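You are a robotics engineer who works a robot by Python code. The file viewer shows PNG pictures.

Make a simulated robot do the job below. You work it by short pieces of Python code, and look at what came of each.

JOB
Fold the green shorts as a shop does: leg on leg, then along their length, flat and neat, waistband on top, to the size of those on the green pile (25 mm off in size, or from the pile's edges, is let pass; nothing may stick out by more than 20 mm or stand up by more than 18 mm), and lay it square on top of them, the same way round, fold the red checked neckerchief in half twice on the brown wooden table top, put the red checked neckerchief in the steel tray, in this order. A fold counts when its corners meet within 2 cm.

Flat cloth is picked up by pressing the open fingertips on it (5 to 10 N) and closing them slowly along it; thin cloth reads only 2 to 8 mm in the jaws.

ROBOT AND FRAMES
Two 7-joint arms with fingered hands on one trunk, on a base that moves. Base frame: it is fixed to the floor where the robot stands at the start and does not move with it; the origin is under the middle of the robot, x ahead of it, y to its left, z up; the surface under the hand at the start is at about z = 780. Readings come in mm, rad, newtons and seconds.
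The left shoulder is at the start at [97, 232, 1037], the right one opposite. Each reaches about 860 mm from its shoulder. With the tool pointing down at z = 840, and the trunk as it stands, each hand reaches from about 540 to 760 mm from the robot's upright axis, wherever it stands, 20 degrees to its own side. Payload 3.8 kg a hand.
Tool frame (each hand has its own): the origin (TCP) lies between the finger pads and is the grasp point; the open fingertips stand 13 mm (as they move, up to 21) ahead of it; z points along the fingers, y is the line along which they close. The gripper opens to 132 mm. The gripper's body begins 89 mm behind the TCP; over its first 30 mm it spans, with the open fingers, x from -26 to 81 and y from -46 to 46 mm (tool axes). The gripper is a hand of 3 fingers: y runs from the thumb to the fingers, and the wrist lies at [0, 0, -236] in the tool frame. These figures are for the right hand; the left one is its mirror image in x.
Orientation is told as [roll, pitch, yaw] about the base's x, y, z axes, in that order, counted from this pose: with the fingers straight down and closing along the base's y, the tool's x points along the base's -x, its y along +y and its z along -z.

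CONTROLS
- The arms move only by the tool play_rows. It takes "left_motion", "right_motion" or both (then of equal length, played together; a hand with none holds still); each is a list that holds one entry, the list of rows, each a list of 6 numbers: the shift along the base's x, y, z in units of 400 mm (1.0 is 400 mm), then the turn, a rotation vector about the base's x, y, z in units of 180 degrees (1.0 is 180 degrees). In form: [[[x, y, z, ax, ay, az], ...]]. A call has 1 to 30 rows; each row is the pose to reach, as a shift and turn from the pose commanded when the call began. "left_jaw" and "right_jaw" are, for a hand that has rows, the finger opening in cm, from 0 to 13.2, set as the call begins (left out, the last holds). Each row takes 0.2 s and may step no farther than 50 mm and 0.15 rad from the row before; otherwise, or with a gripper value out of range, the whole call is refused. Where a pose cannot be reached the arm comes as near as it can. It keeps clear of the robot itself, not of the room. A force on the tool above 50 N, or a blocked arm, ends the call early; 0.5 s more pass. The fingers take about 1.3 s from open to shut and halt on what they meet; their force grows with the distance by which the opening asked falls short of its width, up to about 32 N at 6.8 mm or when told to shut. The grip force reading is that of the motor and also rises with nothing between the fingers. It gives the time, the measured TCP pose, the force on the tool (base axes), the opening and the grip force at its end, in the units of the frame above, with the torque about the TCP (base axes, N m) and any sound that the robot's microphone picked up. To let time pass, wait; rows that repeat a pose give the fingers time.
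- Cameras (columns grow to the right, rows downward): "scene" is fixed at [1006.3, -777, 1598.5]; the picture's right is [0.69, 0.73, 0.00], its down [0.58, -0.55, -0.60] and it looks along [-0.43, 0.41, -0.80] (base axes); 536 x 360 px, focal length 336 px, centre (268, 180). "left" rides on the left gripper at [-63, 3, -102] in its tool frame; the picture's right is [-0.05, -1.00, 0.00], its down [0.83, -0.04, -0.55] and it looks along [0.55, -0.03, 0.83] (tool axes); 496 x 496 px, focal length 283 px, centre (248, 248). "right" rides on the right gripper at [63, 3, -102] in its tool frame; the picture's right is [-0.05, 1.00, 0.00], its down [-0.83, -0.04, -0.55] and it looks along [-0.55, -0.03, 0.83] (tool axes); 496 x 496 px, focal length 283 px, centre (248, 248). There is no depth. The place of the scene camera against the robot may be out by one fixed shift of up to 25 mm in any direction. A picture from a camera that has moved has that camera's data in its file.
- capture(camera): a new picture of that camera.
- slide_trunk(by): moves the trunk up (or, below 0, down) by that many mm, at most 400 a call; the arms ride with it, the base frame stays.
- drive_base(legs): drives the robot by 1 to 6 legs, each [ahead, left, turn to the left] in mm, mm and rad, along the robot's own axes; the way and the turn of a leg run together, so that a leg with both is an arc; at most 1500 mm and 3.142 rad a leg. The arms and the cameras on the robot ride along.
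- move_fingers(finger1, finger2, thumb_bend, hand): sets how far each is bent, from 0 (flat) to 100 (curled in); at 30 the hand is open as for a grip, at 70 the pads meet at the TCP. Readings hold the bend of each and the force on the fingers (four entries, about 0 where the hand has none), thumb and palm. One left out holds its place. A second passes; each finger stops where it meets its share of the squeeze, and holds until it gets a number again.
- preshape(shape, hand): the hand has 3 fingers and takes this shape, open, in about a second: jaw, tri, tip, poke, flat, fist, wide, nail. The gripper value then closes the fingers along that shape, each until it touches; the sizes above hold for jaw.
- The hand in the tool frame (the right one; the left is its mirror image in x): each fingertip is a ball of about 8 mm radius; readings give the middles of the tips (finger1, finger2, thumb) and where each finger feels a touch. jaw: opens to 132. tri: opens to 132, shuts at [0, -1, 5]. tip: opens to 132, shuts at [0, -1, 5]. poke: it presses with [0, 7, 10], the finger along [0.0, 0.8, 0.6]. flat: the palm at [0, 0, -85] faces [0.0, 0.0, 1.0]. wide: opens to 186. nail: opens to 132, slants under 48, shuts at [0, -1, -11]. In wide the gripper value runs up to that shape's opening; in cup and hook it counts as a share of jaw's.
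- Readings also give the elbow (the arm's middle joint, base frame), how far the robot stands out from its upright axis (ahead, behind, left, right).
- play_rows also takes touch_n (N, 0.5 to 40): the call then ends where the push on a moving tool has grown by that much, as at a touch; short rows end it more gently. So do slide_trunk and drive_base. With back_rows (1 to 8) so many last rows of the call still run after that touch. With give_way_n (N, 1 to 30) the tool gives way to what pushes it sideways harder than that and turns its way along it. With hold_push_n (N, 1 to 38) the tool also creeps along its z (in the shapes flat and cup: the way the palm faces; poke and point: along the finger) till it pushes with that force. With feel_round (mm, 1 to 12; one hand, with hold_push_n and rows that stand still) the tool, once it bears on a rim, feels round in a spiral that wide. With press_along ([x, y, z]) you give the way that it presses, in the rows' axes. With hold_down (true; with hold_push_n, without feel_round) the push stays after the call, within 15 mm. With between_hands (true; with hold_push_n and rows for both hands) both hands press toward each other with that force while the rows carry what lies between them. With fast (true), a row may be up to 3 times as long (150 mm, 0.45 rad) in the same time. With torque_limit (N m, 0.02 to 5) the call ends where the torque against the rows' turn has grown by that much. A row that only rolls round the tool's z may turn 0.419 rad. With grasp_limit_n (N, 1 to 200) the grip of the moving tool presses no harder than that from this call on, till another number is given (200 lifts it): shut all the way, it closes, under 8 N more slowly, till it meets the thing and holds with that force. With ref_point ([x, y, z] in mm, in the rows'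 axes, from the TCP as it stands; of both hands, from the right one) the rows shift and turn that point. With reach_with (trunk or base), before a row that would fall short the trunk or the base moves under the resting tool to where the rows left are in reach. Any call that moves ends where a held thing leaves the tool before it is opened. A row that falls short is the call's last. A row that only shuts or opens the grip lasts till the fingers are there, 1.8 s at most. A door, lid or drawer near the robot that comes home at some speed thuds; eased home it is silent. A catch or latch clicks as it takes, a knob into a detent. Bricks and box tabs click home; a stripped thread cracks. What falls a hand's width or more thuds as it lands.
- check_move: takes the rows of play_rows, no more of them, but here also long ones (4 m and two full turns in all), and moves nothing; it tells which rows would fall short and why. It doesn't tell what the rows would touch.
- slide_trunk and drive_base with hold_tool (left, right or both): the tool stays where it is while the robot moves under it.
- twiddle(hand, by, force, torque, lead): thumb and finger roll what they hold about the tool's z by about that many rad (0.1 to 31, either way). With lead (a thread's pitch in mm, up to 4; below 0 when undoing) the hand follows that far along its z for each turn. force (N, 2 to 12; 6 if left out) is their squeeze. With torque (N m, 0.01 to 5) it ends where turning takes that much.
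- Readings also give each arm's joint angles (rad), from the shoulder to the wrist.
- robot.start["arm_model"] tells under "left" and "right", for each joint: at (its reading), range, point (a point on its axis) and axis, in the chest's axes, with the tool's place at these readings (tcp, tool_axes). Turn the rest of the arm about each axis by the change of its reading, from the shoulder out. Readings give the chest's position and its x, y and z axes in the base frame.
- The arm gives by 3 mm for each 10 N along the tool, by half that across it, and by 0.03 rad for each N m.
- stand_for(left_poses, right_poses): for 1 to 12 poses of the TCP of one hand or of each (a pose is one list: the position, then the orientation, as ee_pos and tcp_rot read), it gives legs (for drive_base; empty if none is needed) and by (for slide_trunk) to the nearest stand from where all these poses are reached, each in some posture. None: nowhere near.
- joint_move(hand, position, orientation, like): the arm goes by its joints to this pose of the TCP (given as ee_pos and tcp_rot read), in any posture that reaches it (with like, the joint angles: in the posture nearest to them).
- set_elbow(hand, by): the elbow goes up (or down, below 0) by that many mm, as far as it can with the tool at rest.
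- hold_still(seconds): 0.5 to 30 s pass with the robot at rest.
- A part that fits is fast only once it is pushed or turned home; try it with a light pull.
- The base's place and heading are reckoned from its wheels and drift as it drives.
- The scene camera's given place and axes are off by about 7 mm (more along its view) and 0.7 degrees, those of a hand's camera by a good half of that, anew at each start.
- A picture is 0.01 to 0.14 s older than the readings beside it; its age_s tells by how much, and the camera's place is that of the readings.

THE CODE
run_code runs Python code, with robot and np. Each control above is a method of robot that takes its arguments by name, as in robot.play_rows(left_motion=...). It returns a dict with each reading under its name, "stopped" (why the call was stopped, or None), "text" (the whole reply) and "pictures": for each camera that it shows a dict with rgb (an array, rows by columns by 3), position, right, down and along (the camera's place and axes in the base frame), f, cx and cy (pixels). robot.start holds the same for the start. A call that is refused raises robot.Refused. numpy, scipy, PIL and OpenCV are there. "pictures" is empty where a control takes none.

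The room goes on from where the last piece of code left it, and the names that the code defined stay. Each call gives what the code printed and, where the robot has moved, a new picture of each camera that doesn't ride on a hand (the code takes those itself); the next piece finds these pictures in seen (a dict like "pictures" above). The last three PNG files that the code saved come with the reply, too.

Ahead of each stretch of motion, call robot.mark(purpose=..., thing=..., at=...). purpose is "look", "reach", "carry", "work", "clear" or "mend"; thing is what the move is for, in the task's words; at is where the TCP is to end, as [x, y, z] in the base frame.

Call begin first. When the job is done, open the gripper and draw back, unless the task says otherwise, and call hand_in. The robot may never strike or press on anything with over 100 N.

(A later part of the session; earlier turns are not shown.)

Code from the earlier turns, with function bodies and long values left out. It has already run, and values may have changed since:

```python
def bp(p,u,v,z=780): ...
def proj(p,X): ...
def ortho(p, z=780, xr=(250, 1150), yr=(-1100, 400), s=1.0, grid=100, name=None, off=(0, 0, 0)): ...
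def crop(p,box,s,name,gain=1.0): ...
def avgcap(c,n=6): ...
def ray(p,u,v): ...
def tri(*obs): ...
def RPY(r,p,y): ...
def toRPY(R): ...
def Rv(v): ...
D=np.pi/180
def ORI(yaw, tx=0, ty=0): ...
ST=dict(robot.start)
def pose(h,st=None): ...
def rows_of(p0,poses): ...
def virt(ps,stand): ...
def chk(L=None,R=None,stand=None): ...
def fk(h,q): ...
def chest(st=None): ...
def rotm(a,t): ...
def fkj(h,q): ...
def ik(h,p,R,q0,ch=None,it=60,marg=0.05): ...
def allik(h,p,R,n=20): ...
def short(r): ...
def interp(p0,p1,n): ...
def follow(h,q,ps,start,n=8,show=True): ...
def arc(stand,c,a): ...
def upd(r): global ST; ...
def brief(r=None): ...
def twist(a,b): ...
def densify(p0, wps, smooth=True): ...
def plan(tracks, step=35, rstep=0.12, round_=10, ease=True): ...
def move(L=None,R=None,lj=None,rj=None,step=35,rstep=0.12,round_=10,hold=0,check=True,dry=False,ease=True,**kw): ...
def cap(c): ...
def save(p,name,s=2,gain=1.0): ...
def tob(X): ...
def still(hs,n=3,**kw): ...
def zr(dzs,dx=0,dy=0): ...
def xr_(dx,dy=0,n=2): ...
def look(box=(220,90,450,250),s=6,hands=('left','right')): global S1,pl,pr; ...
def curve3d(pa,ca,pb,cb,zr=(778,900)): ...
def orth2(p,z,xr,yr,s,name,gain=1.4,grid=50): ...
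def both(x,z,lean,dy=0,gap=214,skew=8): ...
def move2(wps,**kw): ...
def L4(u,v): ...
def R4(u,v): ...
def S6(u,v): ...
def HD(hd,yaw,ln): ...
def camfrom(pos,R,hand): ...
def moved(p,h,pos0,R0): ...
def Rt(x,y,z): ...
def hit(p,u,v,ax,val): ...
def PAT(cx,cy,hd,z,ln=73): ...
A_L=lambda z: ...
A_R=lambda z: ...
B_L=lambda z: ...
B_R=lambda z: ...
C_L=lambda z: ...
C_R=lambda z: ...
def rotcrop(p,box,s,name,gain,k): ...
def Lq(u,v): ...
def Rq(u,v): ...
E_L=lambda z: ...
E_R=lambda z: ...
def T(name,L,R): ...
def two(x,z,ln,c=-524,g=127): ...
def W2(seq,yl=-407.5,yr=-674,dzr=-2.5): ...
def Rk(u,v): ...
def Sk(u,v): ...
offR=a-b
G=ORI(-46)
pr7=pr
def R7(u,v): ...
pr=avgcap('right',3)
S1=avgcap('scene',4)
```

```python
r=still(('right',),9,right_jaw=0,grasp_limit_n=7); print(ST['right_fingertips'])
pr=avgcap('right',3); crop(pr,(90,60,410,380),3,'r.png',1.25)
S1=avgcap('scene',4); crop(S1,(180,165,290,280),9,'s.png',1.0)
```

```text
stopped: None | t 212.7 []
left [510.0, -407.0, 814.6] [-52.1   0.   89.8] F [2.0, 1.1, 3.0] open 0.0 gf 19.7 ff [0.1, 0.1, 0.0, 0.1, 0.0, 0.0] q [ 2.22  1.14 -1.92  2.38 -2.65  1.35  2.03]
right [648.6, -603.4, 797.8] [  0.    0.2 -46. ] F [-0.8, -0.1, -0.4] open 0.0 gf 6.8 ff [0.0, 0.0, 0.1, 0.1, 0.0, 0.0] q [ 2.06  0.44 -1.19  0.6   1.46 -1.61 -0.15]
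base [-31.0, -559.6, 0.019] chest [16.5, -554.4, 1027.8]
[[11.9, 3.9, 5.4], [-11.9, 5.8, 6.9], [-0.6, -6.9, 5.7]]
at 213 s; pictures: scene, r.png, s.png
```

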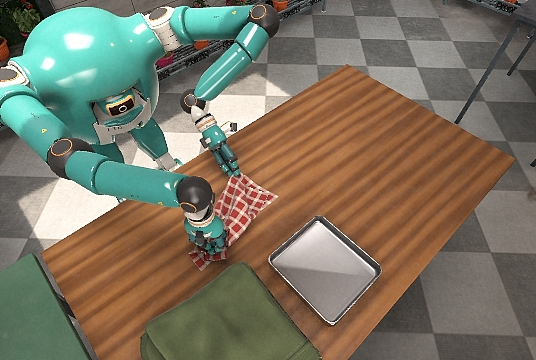

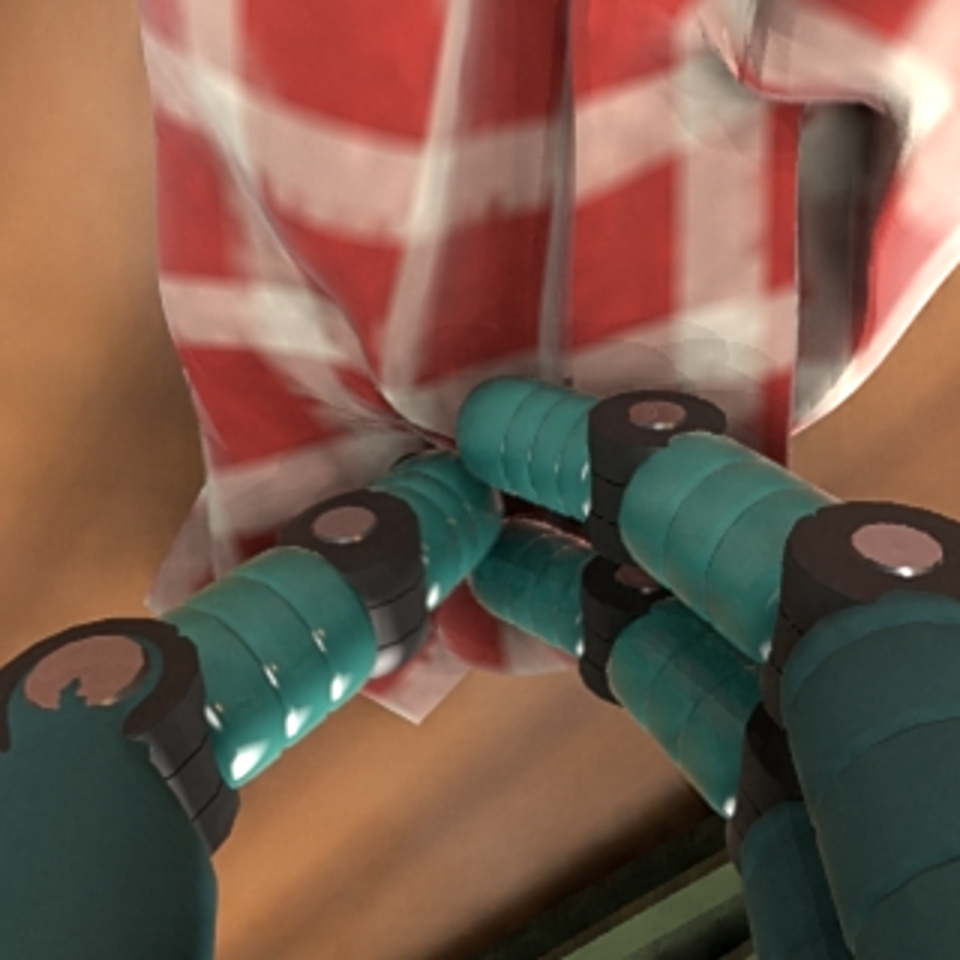

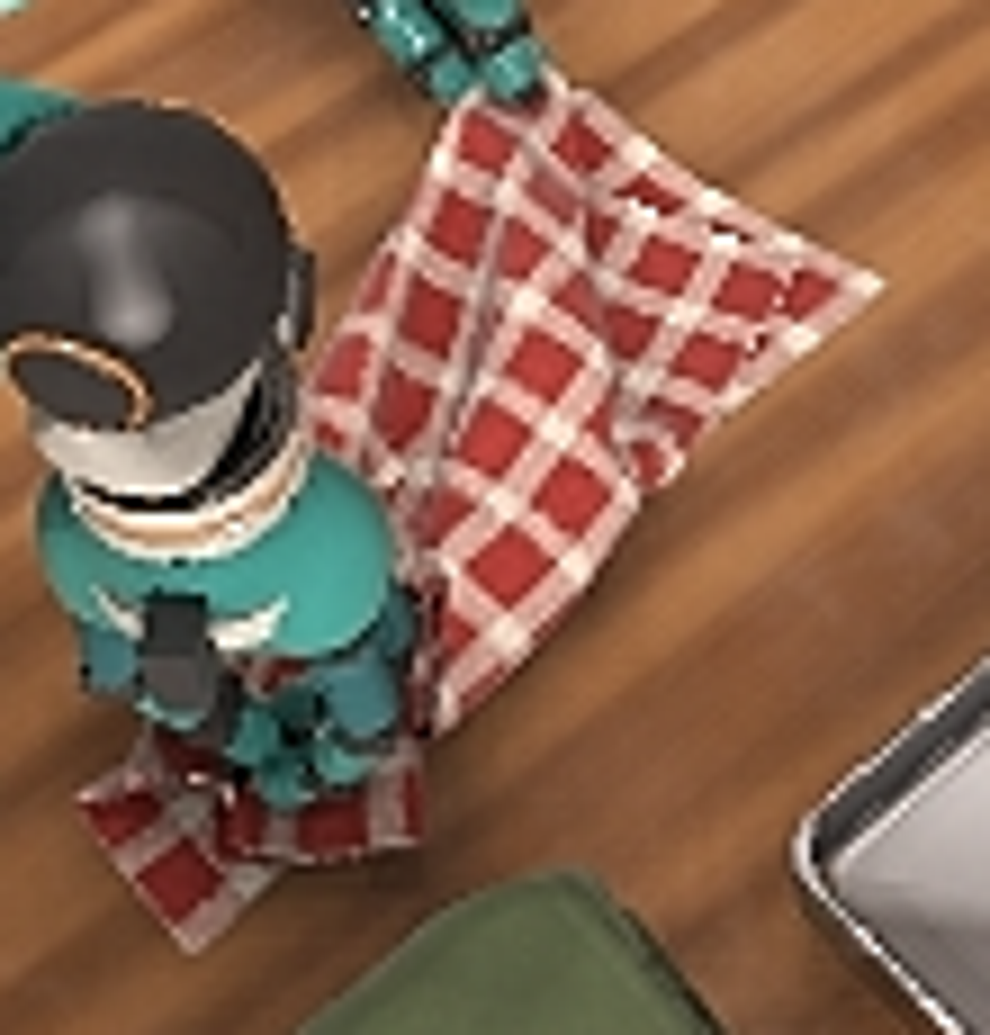

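```python
robot.mark(purpose='mend',thing='red checked neckerchief',at=[632,-605,850])
r=move(R=[((646,-601,820),G),((632,-605,850),ORI(-54))],step=12,rj=0,grasp_limit_n=20)
print(ST['right_fingertips'])
pr=avgcap('right',3); save(pr,'r.png',2,1.2)
S1=avgcap('scene',4); crop(S1,(180,165,290,280),9,'s.png',1.0)
```

```text
stopped: None | t 214.7 []
left [510.0, -406.9, 814.5] [-52.1   0.   89.8] F [2.0, 1.1, 3.3] open 0.0 gf 19.4 ff [0.0, 0.0, 0.0, 0.0, 0.0, 0.1] q [ 2.23  1.14 -1.92  2.38 -2.65  1.35  2.03]
right [633.0, -605.3, 850.4] [  0.1  -0.4 -54. ] F [-0.9, -0.3, -0.7] open 0.0 gf 20.2 ff [0.0, 0.0, 0.1, 0.1, 0.1, 0.1] q [ 2.13  0.54 -1.22  0.79  1.53 -1.68  0.1 ]
base [-31.0, -559.6, 0.019] chest [16.9, -554.4, 1026.4]
[[11.5, 2.7, 5.3], [-12.0, -1.8, 2.5], [-0.2, -0.9, 1.6]]
at 216 s; pictures: scene, r.png, s.png
```

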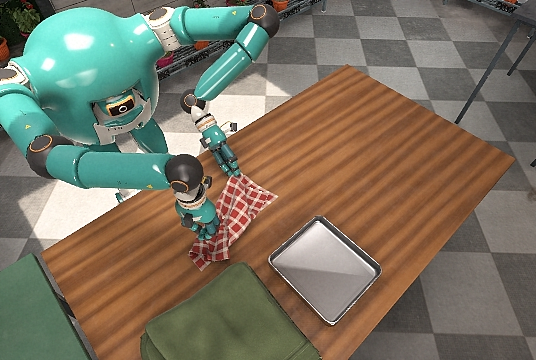

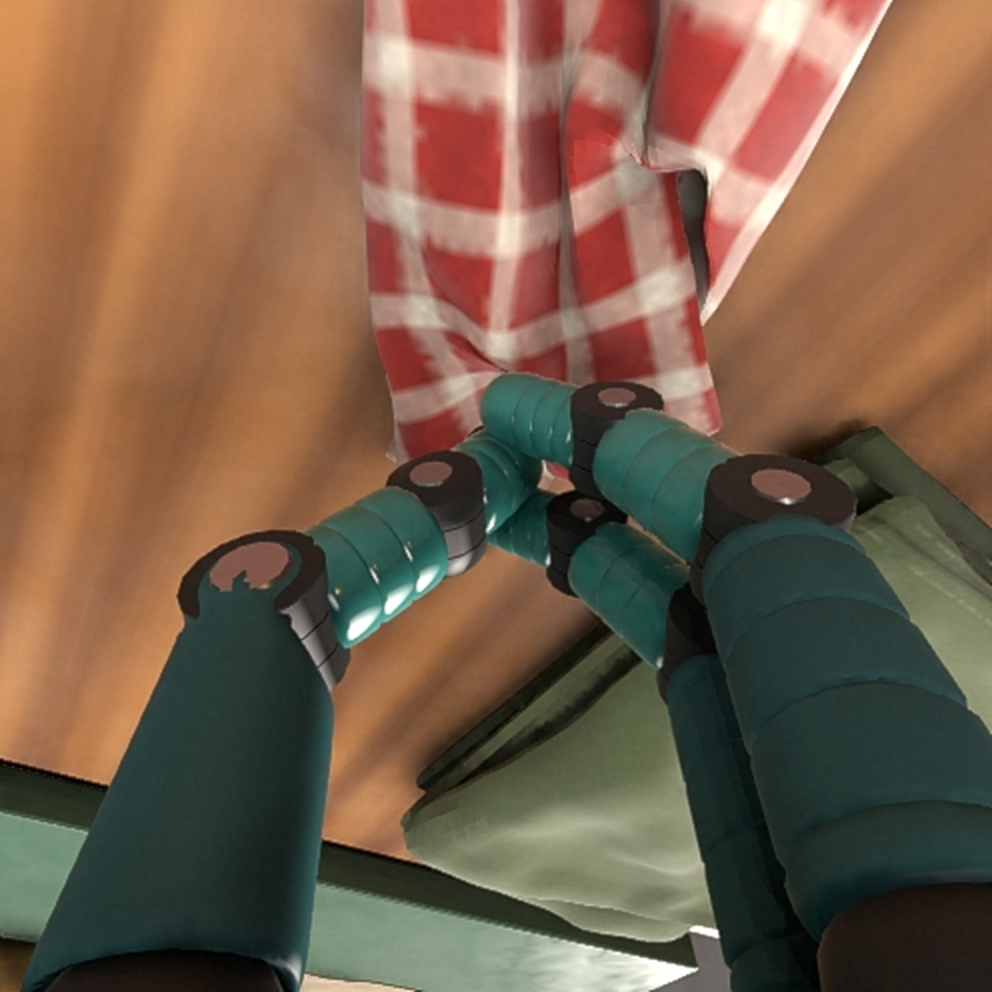

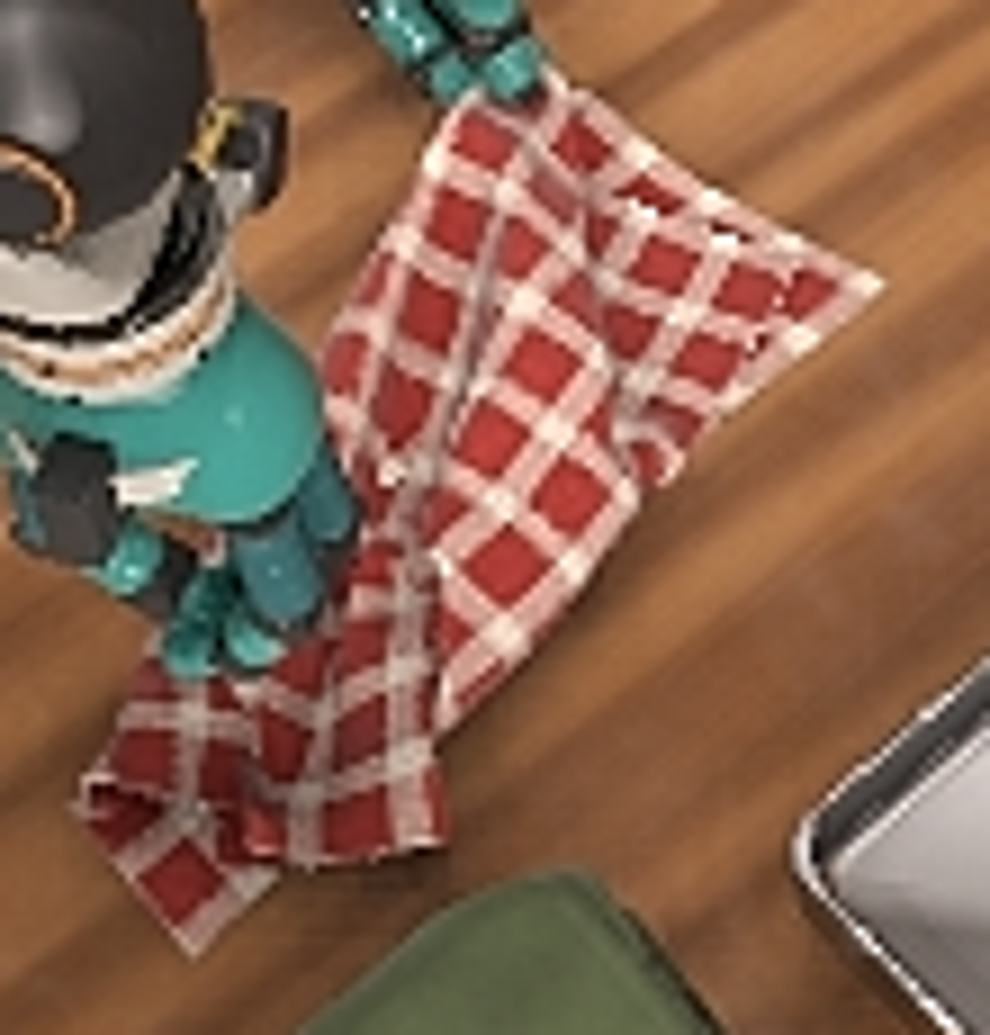

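```python
pr8=pr; S8=avgcap('scene',8)
orth2(pr,793,(560,720),(-680,-500),6,'o1.png',1.2,grid=20)
So=dict(S8); So['position']=np.array(S8['position'])+offR
orth2(So,793,(560,720),(-680,-500),6,'o2.png',1.2,grid=20)
```

```text
at 218 s; pictures: o1.png, o2.png
```

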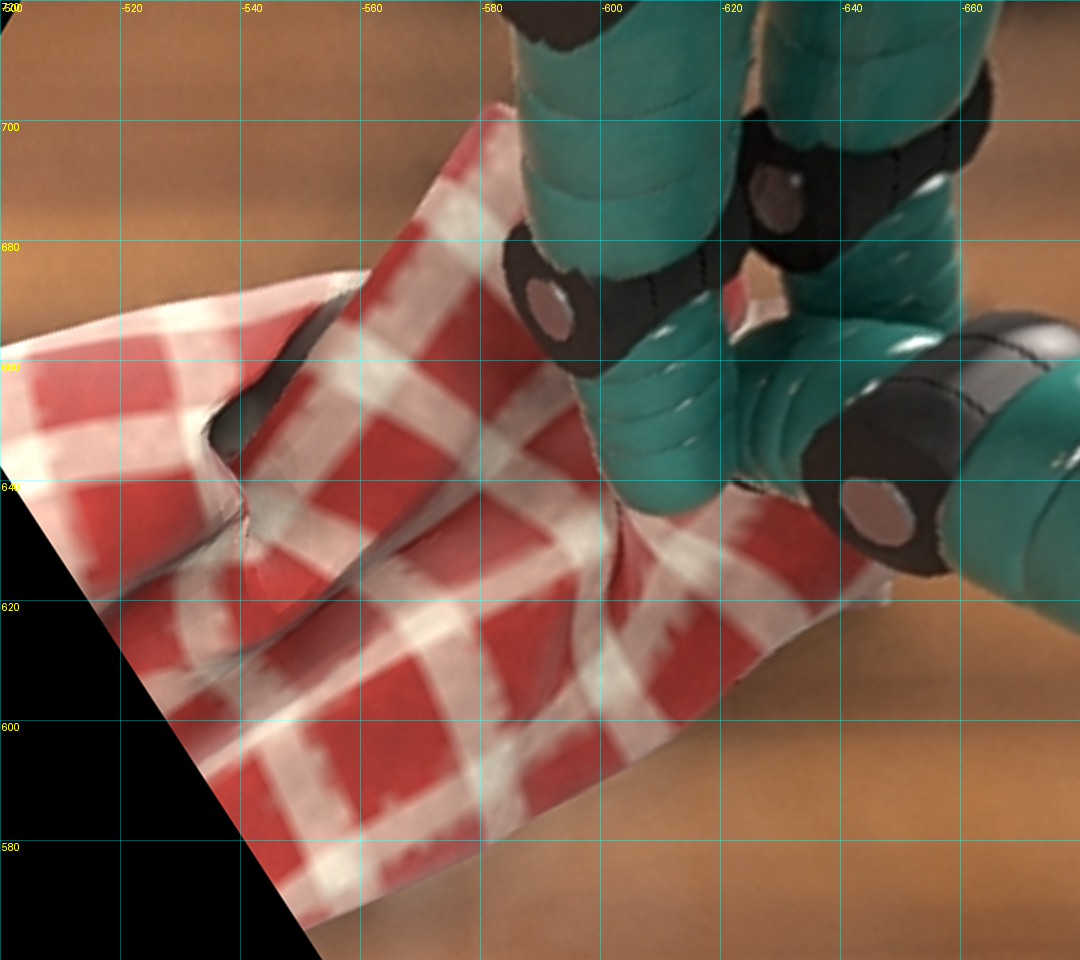

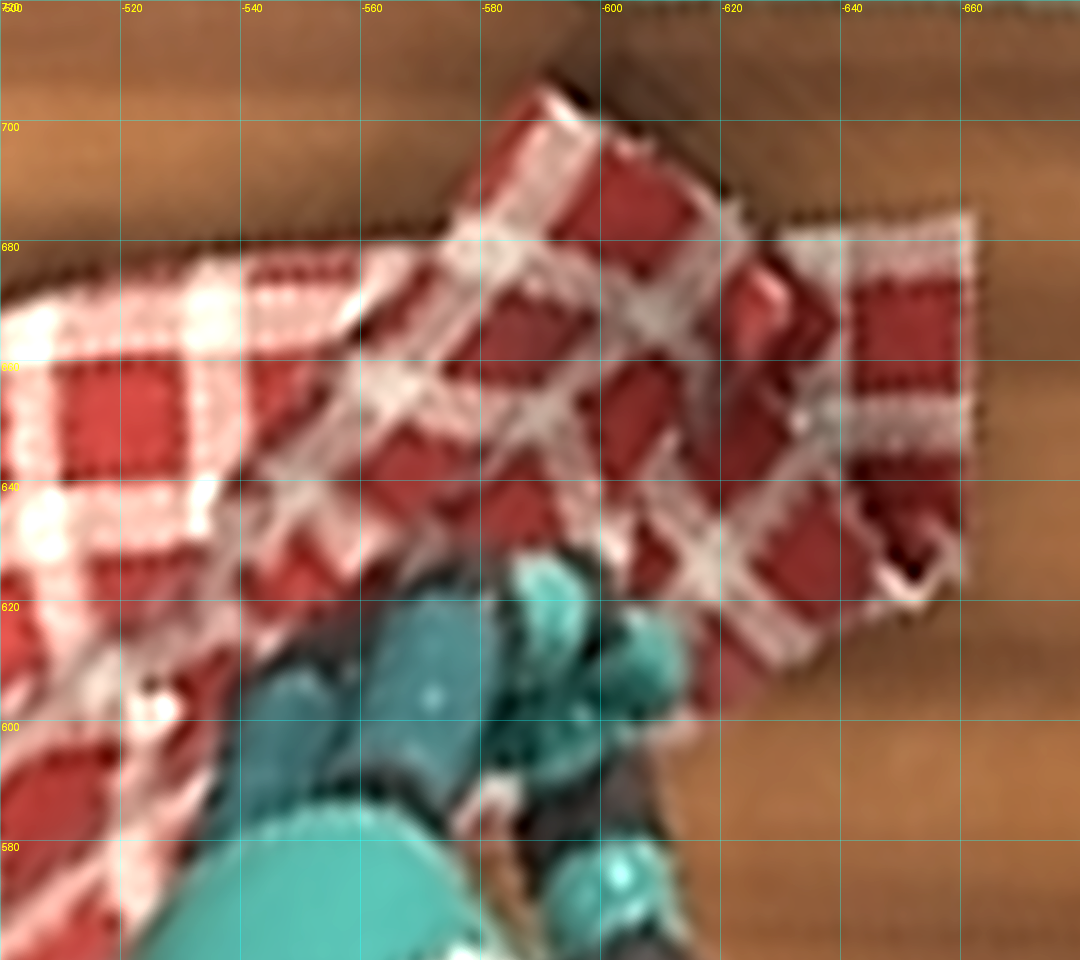

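```python
Lw=[((545,-430,900),HD(0,75,50)),((590,-465,1040),HD(0,35,58)),((610,-470,1165),HD(0,0,70))]
Rw=[((590,-660,885),HD(0,-45,15)),((520,-640,915),HD(0,-20,45)),((470,-540,930),HD(10,0,70))]
move(L=Lw,R=Rw,dry=True,step=26)
```

```text
CHECK 17 rows: every row is in reach
at 220 s; pictures: scene
```

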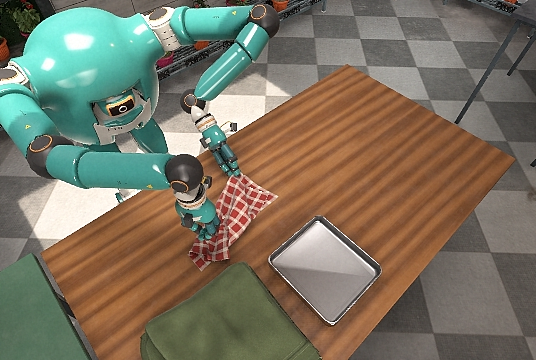

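```python
robot.mark(purpose='mend',thing='red checked neckerchief',at=[610,-470,1165])
r=move(L=Lw,R=Rw,step=24,rj=9)
pl=avgcap('left',2); pr=avgcap('right',3); S1=avgcap('scene',4)
save(pr,'r.png',2,1.2); crop(S1,(150,60,330,270),5,'s.png',1.1); save(pl,'l.png',2,1.2)
```

```text
stopped: None | t 224.2 []
left [609.7, -469.8, 1165.1] [ -0.9 -70.1   1. ] F [-0.8, 0.5, 0.4] open 0.0 gf 19.8 ff [0.0, 0.1, 0.0, 0.0, 0.0, 0.0] q [ 2.66  1.08 -1.52  1.88 -2.18  1.36 -0.11]
right [469.8, -539.5, 930.2] [  0.2 -69.9   9.6] F [-0.7, 2.1, 0.3] open 88.7 gf 0.1 ff [0.0, 0.1, 0.0, 0.0, 0.0, 0.0] q [ 2.22  0.74 -1.56  2.4   0.45 -1.84  0.4 ]
base [-30.9, -559.6, 0.019] chest [17.3, -554.4, 1025.6]
at 225 s; pictures: scene, r.png, s.png, l.png
```

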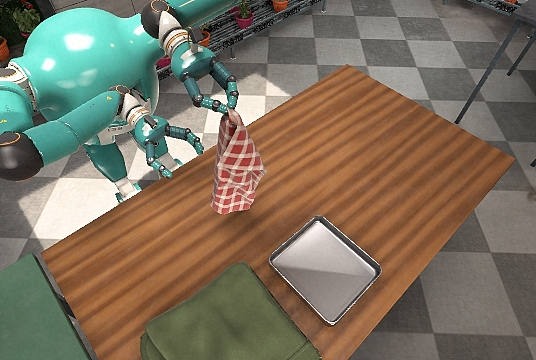

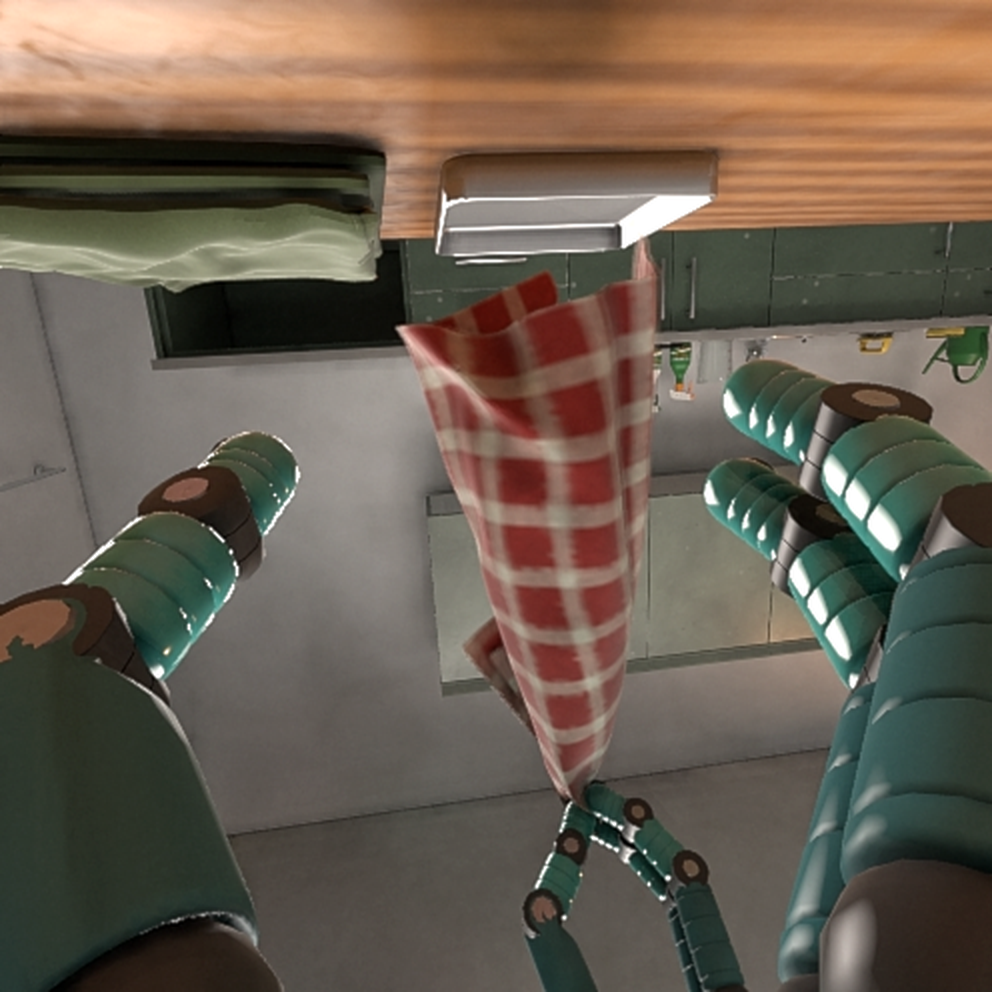

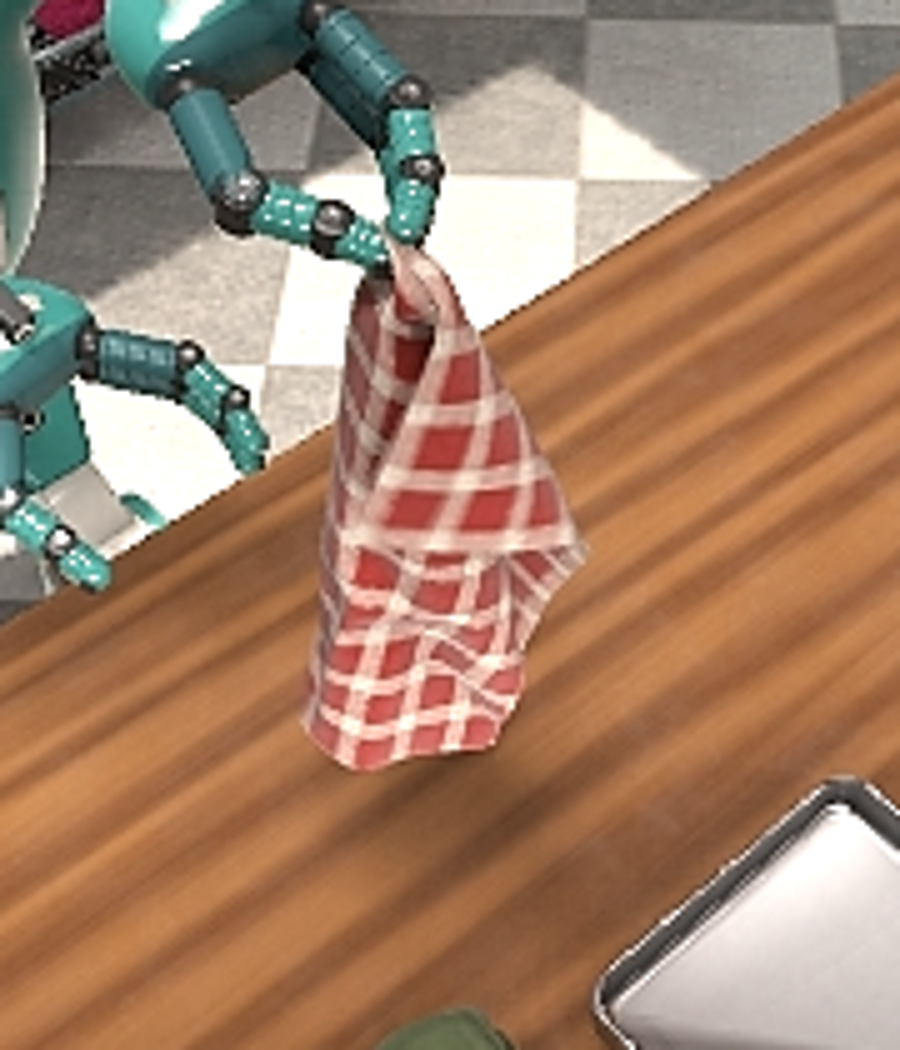

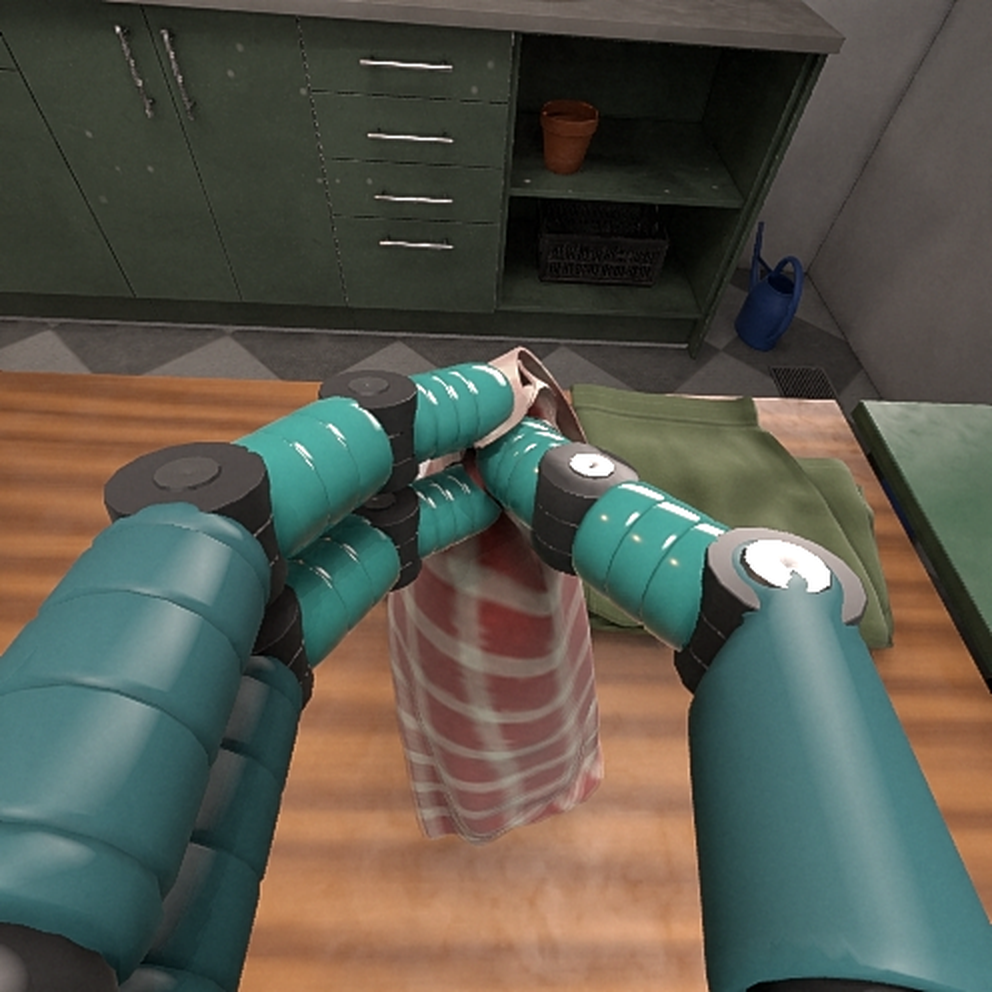

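```python
pl9,pr9,S9=pl,pr,S1
crop(pr,(185,105,345,265),6,'r.png',1.7); crop(pl,(180,300,320,440),7,'l.png',1.7); crop(S1,(200,150,280,225),12,'s.png',1.1)
```

```text
at 225 s; pictures: r.png, l.png, s.png
```

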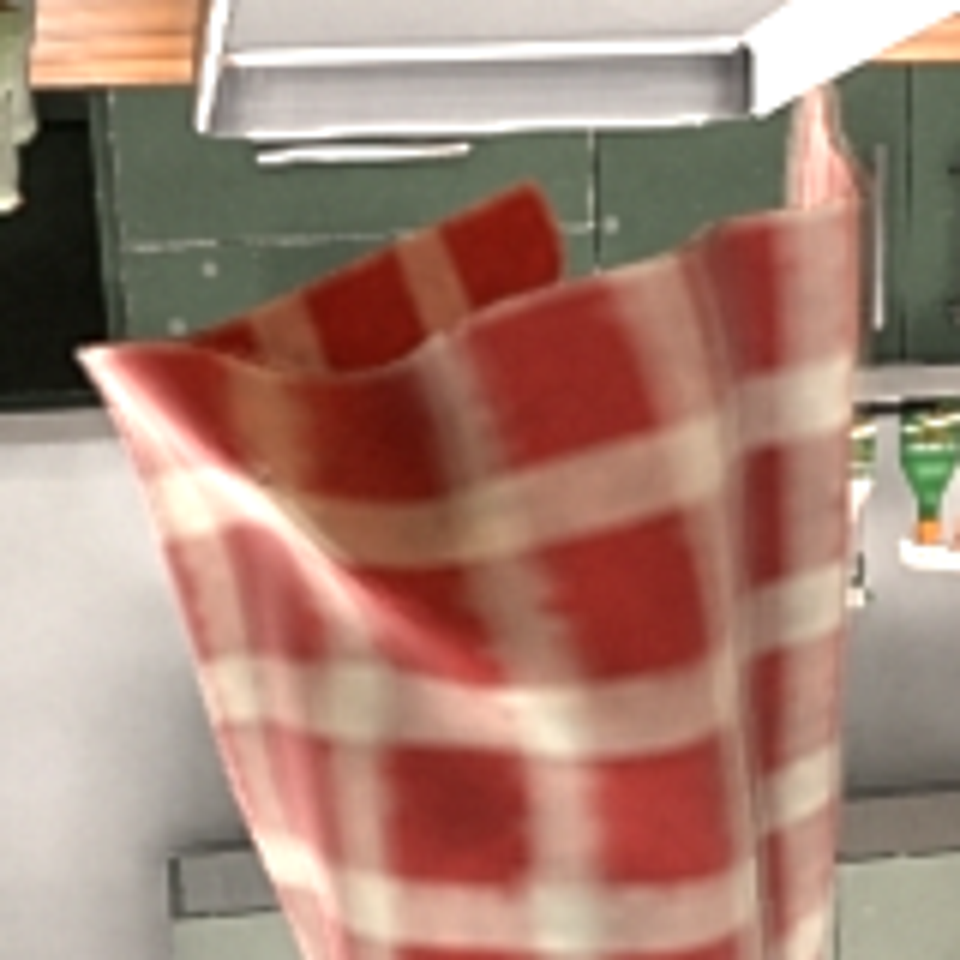

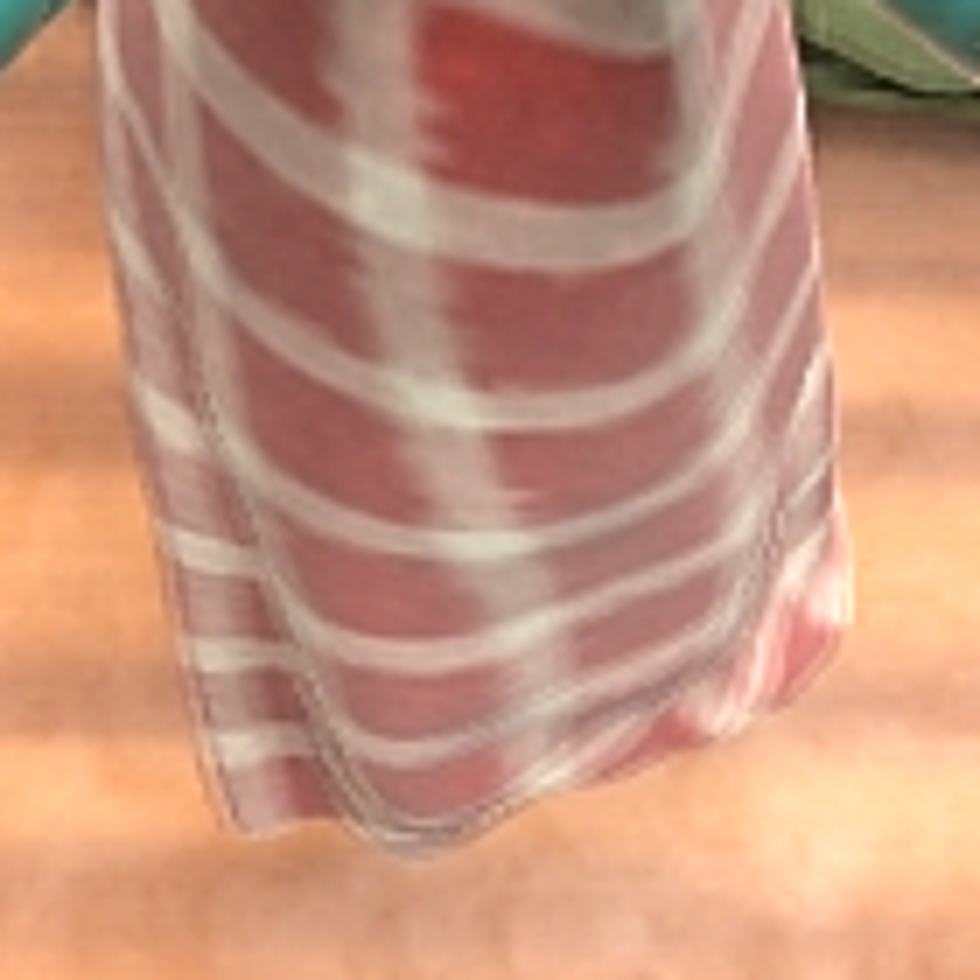

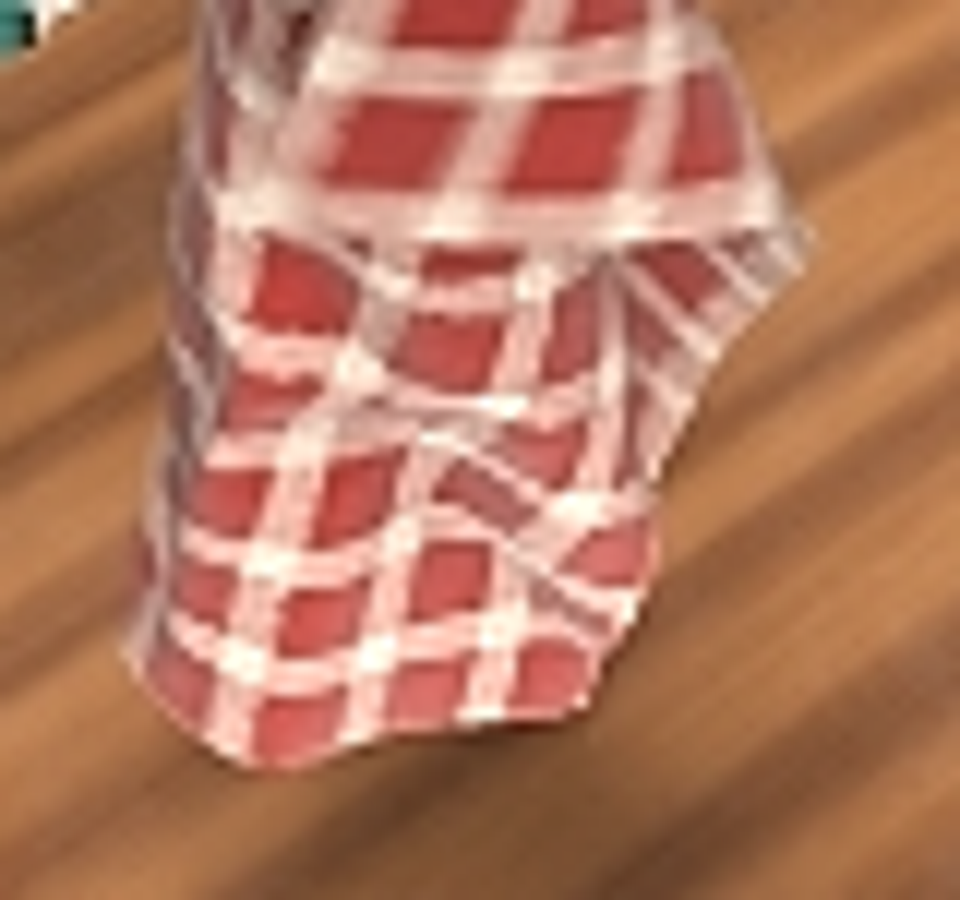

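```python
def R9(u,v): return (pr9,185+u/6-.42,105+v/6-.42)
def L9(u,v): return (pl9,180+u/7-.43,300+v/7-.43)
for n,a,b in [('W6 b2',(560,720),(525,785)),('W6 b3',(560,925),(545,705)),('W5 b1',(700,455),(400,835)),('W5 b2',(720,680),(390,825)),('W4 edge',(830,208),(240,830)),('W8 edge',(80,352),(845,640))]:
    print(n,tri(R9(*a),L9(*b)))
S9o=dict(S9); S9o['position']=np.array(S9['position'])+np.array([18,14,0])
def S9_(u,v): return (S9o,200+u/12-.46,150+v/12-.46)
print('W8',tri(R9(80,352),S9_(250,768)),'F',tri(R9(530,182),S9_(585,712)),'W7',tri(R9(265,375),S9_(125,660)))
for x in (570,580,590,600,610): print(x,hit(*R9(470,320),0,x),hit(*R9(645,268),0,x),hit(*R9(265,375),0,x))
```

```text
W6 b2 (array([ 572.1, -494.6,  942.1]), [5.0, 5.0])
W6 b3 (array([ 577.5, -494.6,  972.1]), [4.5, 4.5])
W5 b1 (array([ 568.8, -477. ,  908.8]), [4.1, 4.1])
W5 b2 (array([ 567.3, -475. ,  937.9]), [4.0, 4.0])
W4 edge (array([ 573.2, -454.2,  878.9]), [7.4, 7.4])
W8 edge (array([ 600. , -553.5,  889.9]), [5.4, 5.4])
W8 (array([ 633.7, -557.5,  889.5]), [1.7, 1.7]) F (array([ 655.7, -483.7,  862. ]), [2.8, 2.8]) W7 (array([ 593.2, -546.1,  891.7]), [12.4, 12.4])
570 [ 570. -510.  891.] [ 570. -488.  886.] [ 570. -536.  897.]
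580 [ 580. -508.  890.] [ 580. -485.  885.] [ 580. -535.  896.]
590 [ 590. -506.  890.] [ 590. -482.  884.] [ 590. -535.  896.]
600 [ 600. -504.  889.] [ 600. -478.  883.] [ 600. -534.  895.]
610 [ 610. -502.  888.] [ 610. -475.  882.] [ 610. -533.  895.]
at 225 s; pictures: none, as the robot has not moved
```

```python
def HR(hd,ln,yaw=-90): return Rv(np.array([0,0,hd])*D)@Rv(np.array([0,-ln,0])*D)@RPY(0,0,yaw*D)
for lx,lz in ((700,1300),(740,1300),(720,1340)):
  for ln in (125,135,145):
    M_=np.array([lx-30,-523,lz-275])
    Lw=[((650,-480,1230),HD(0,0,70)),((lx,-490,lz),HD(0,0,72)),((lx,-490,lz),HD(0,0,72))]
    Rw=[((540,-570,935),HR(18,95,-45)),(M_+[-30,-15,-25],HR(25,ln)),(M_+[0,0,15],HR(25,ln))]
    rows=plan({'left':Lw,'right':Rw},45,0.14); c=robot.check_move(left_motion=[rows['left']],right_motion=[rows['right']])
    print(lx,lz,ln,len(rows['left']),short(c)[:260])
```

```text
700 1300 125 16 every row is in reach
700 1300 135 17 every row is in reach
700 1300 145 18 every row is in reach
740 1300 125 16 every row is in reach
740 1300 135 17 every row is in reach
740 1300 145 18 every row is in reach
720 1340 125 16 every row is in reach
720 1340 135 17 every row is in reach
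720 1340 145 18 every row is in reach
at 226 s; pictures: scene
```

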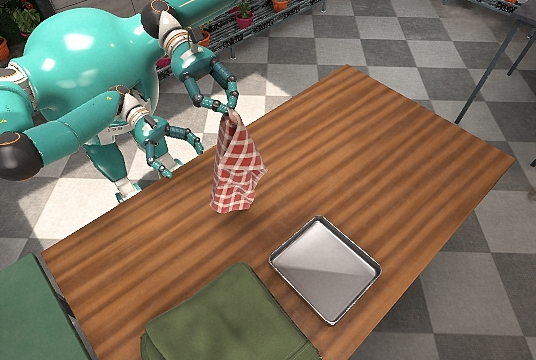

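```python
M_=np.array([690,-523,1065.])
Lw=[((660,-480,1245),HD(0,0,70)),((720,-490,1340),HD(0,0,70))]
Rw=[((540,-565,965),HR(18,98,-48)),(M_+[-45,-21,-35],HR(25,132))]
robot.mark(purpose='mend',thing='red checked neckerchief',at=(M_+[-45,-21,-35]).tolist())
r=move(L=Lw,R=Rw,step=20,rj=5.0)
print(ST['right_elbow'])
pl=avgcap('left',2); pr=avgcap('right',3); S1=avgcap('scene',4)
save(pr,'r.png',2,1.4); save(pl,'l.png',2,1.4); crop(S1,(170,60,370,270),5,'s.png',1.1)
```

```text
stopped: None | t 230.3 []
left [720.3, -491.0, 1340.4] [  0.9 -69.9  -1.1] F [-1.2, 0.8, 0.3] open 0.0 gf 20.5 ff [0.1, 0.0, 0.1, 0.1, 0.0, 0.0] q [ 2.77  0.61 -1.36  0.67 -1.97  1.19 -0.89]
right [645.2, -544.1, 1029.6] [132.1   0.  -65.1] F [-3.4, 3.3, 1.3] open 49.5 gf 0.1 ff [0.1, 0.0, 0.0, 0.1, 0.1, 0.0] q [ 1.72  0.76 -1.37  1.58 -1.2  -1.21  2.28]
base [-31.0, -559.6, 0.019] chest [17.3, -554.4, 1025.5]
[366.1, -882.0, 942.2]
at 231 s; pictures: scene, r.png, l.png, s.png
```

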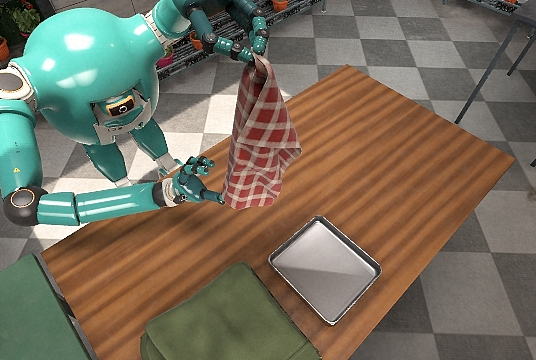

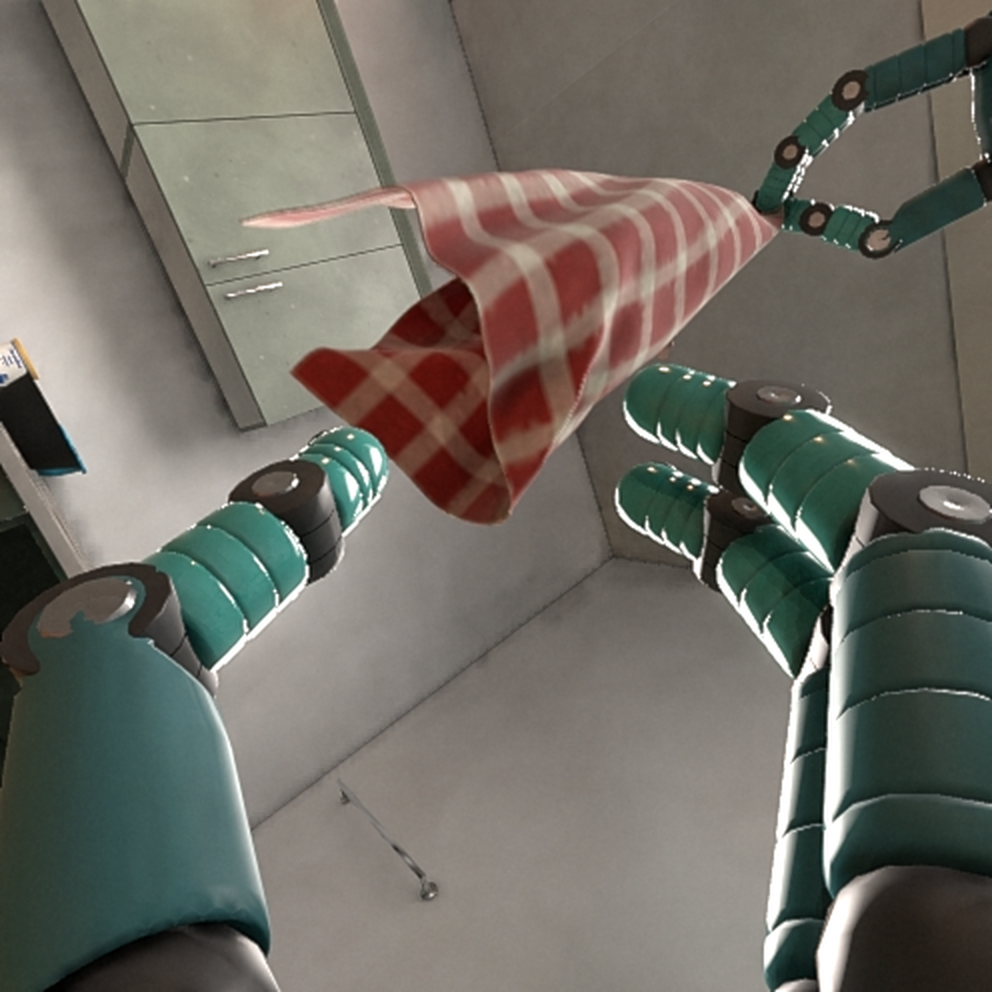

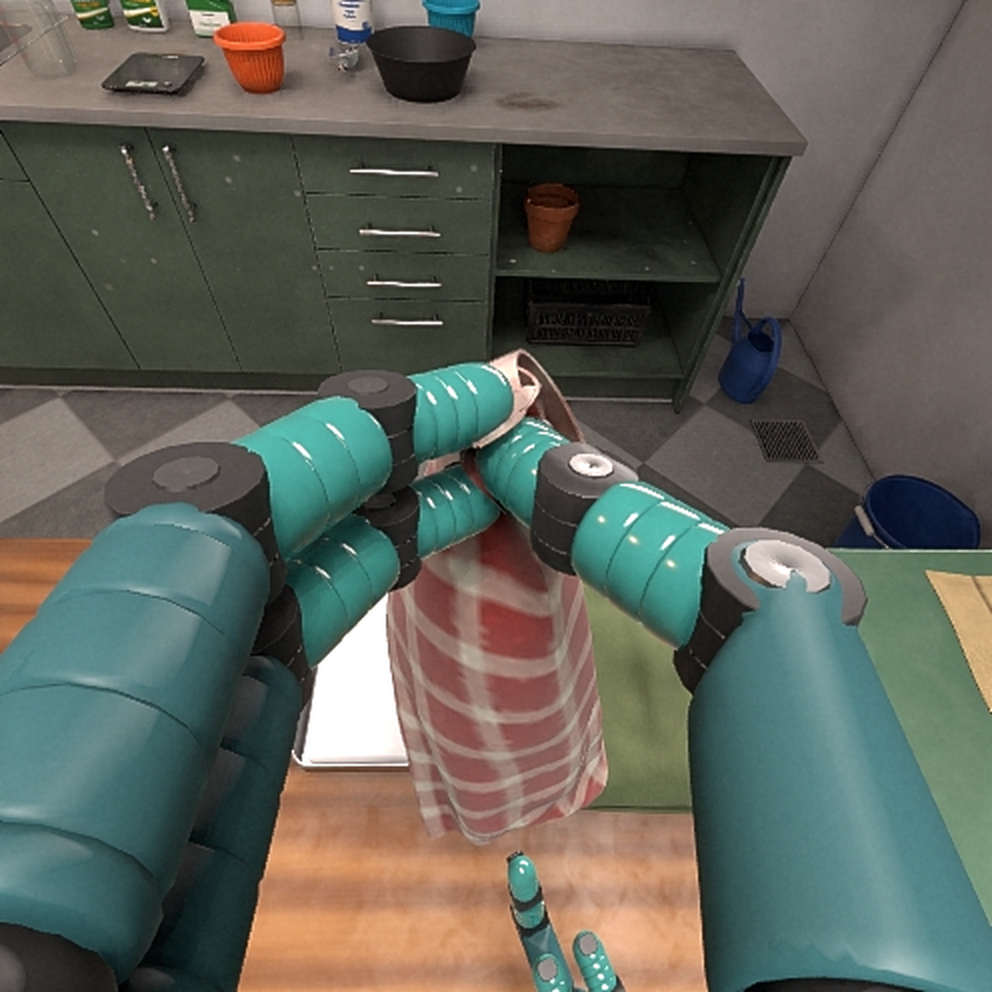

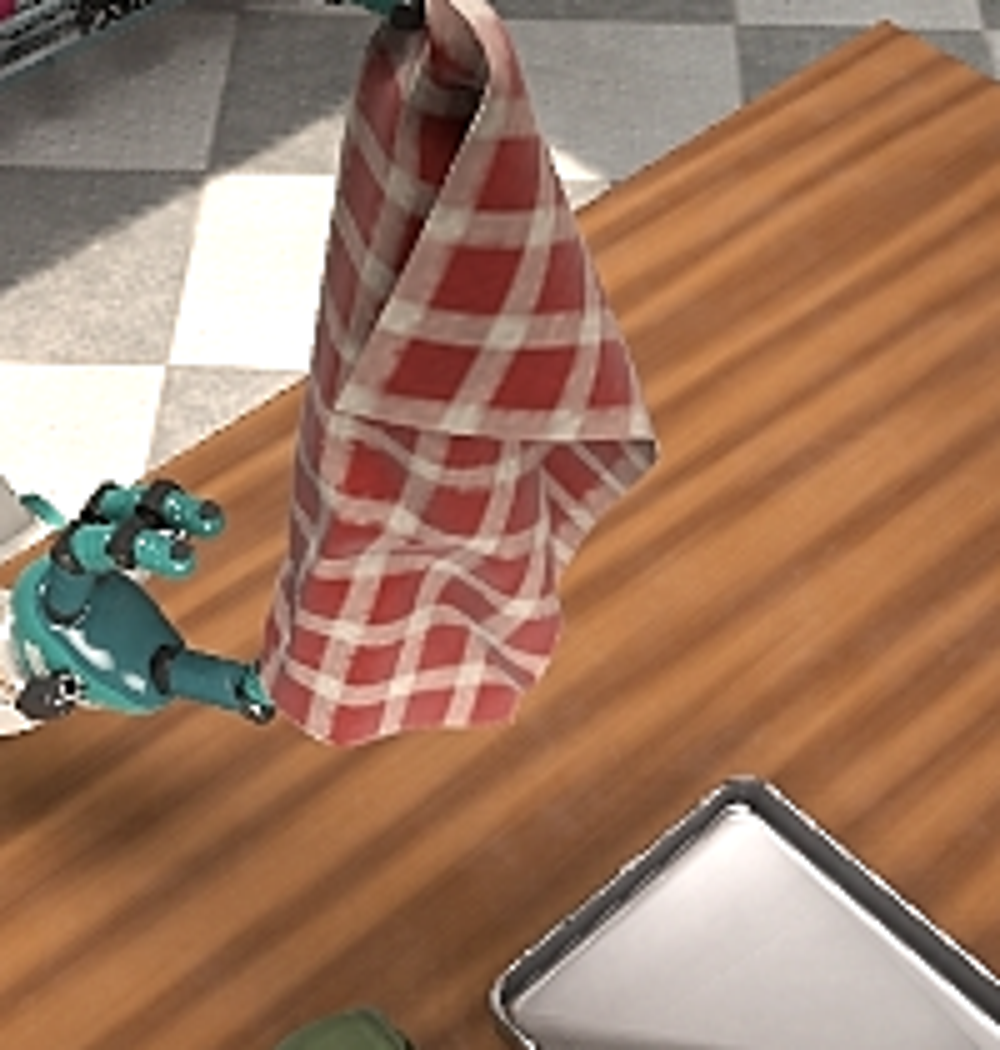

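```python
pr10,pl10=pr,pl
crop(pr,(190,70,340,275),5,'r.png',1.7)
P0=np.array([609.7,-469.8,1165.1]); P1,_=pose('left'); Rz=Rv([0,0,-0.3*D])
q=dict(pr9); q['position']=P1+Rz@(np.array(pr9['position'])-P0)
for k in('right','down','along'): q[k]=Rz@np.array(pr9[k])
def Q9(u,v): return (q,185+u/6-.42,105+v/6-.42)
for n,a,b in [('W6 b1',(485,510),(554,343)),('W6 b2',(560,720),(604,312)),('W5 b1',(700,455),(530,255)),('W5 b2',(720,680),(585,238)),('W6 edge',(440,345),(490,368)),('W5 edge',(650,266),(468,280)),('W7 b1',(300,520),(545,432)),('W8 edge',(80,352),(505,520)),('F',(530,182),(291,372)),('N',(820,85),(243,222))]:
    print(n,tri(Q9(*a),(pr,b[0]/2-.25,b[1]/2-.25)))
```

```text
W6 b1 (array([ 682.1, -526.7, 1090.6]), [3.3, 3.3])
W6 b2 (array([ 681.9, -520.4, 1117.7]), [0.6, 0.6])
W5 b1 (array([ 674.6, -500.8, 1084.7]), [3.0, 3.0])
W5 b2 (array([ 678.2, -498.2, 1113.6]), [1.9, 1.9])
W6 edge (array([ 690.8, -528.7, 1069.9]), [4.8, 4.8])
W5 edge (array([ 676.9, -504.5, 1061.9]), [4.7, 4.7])
W7 b1 (array([ 698. , -551.8, 1090.4]), [0.6, 0.6])
W8 edge (array([ 707.1, -577.5, 1067.7]), [2.7, 2.7])
F (array([ 764.7, -502.5, 1038.7]), [0.5, 0.5])
N (array([ 730.9, -462.4, 1031. ]), [2.7, 2.7])
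at 231 s; pictures: r.png
```

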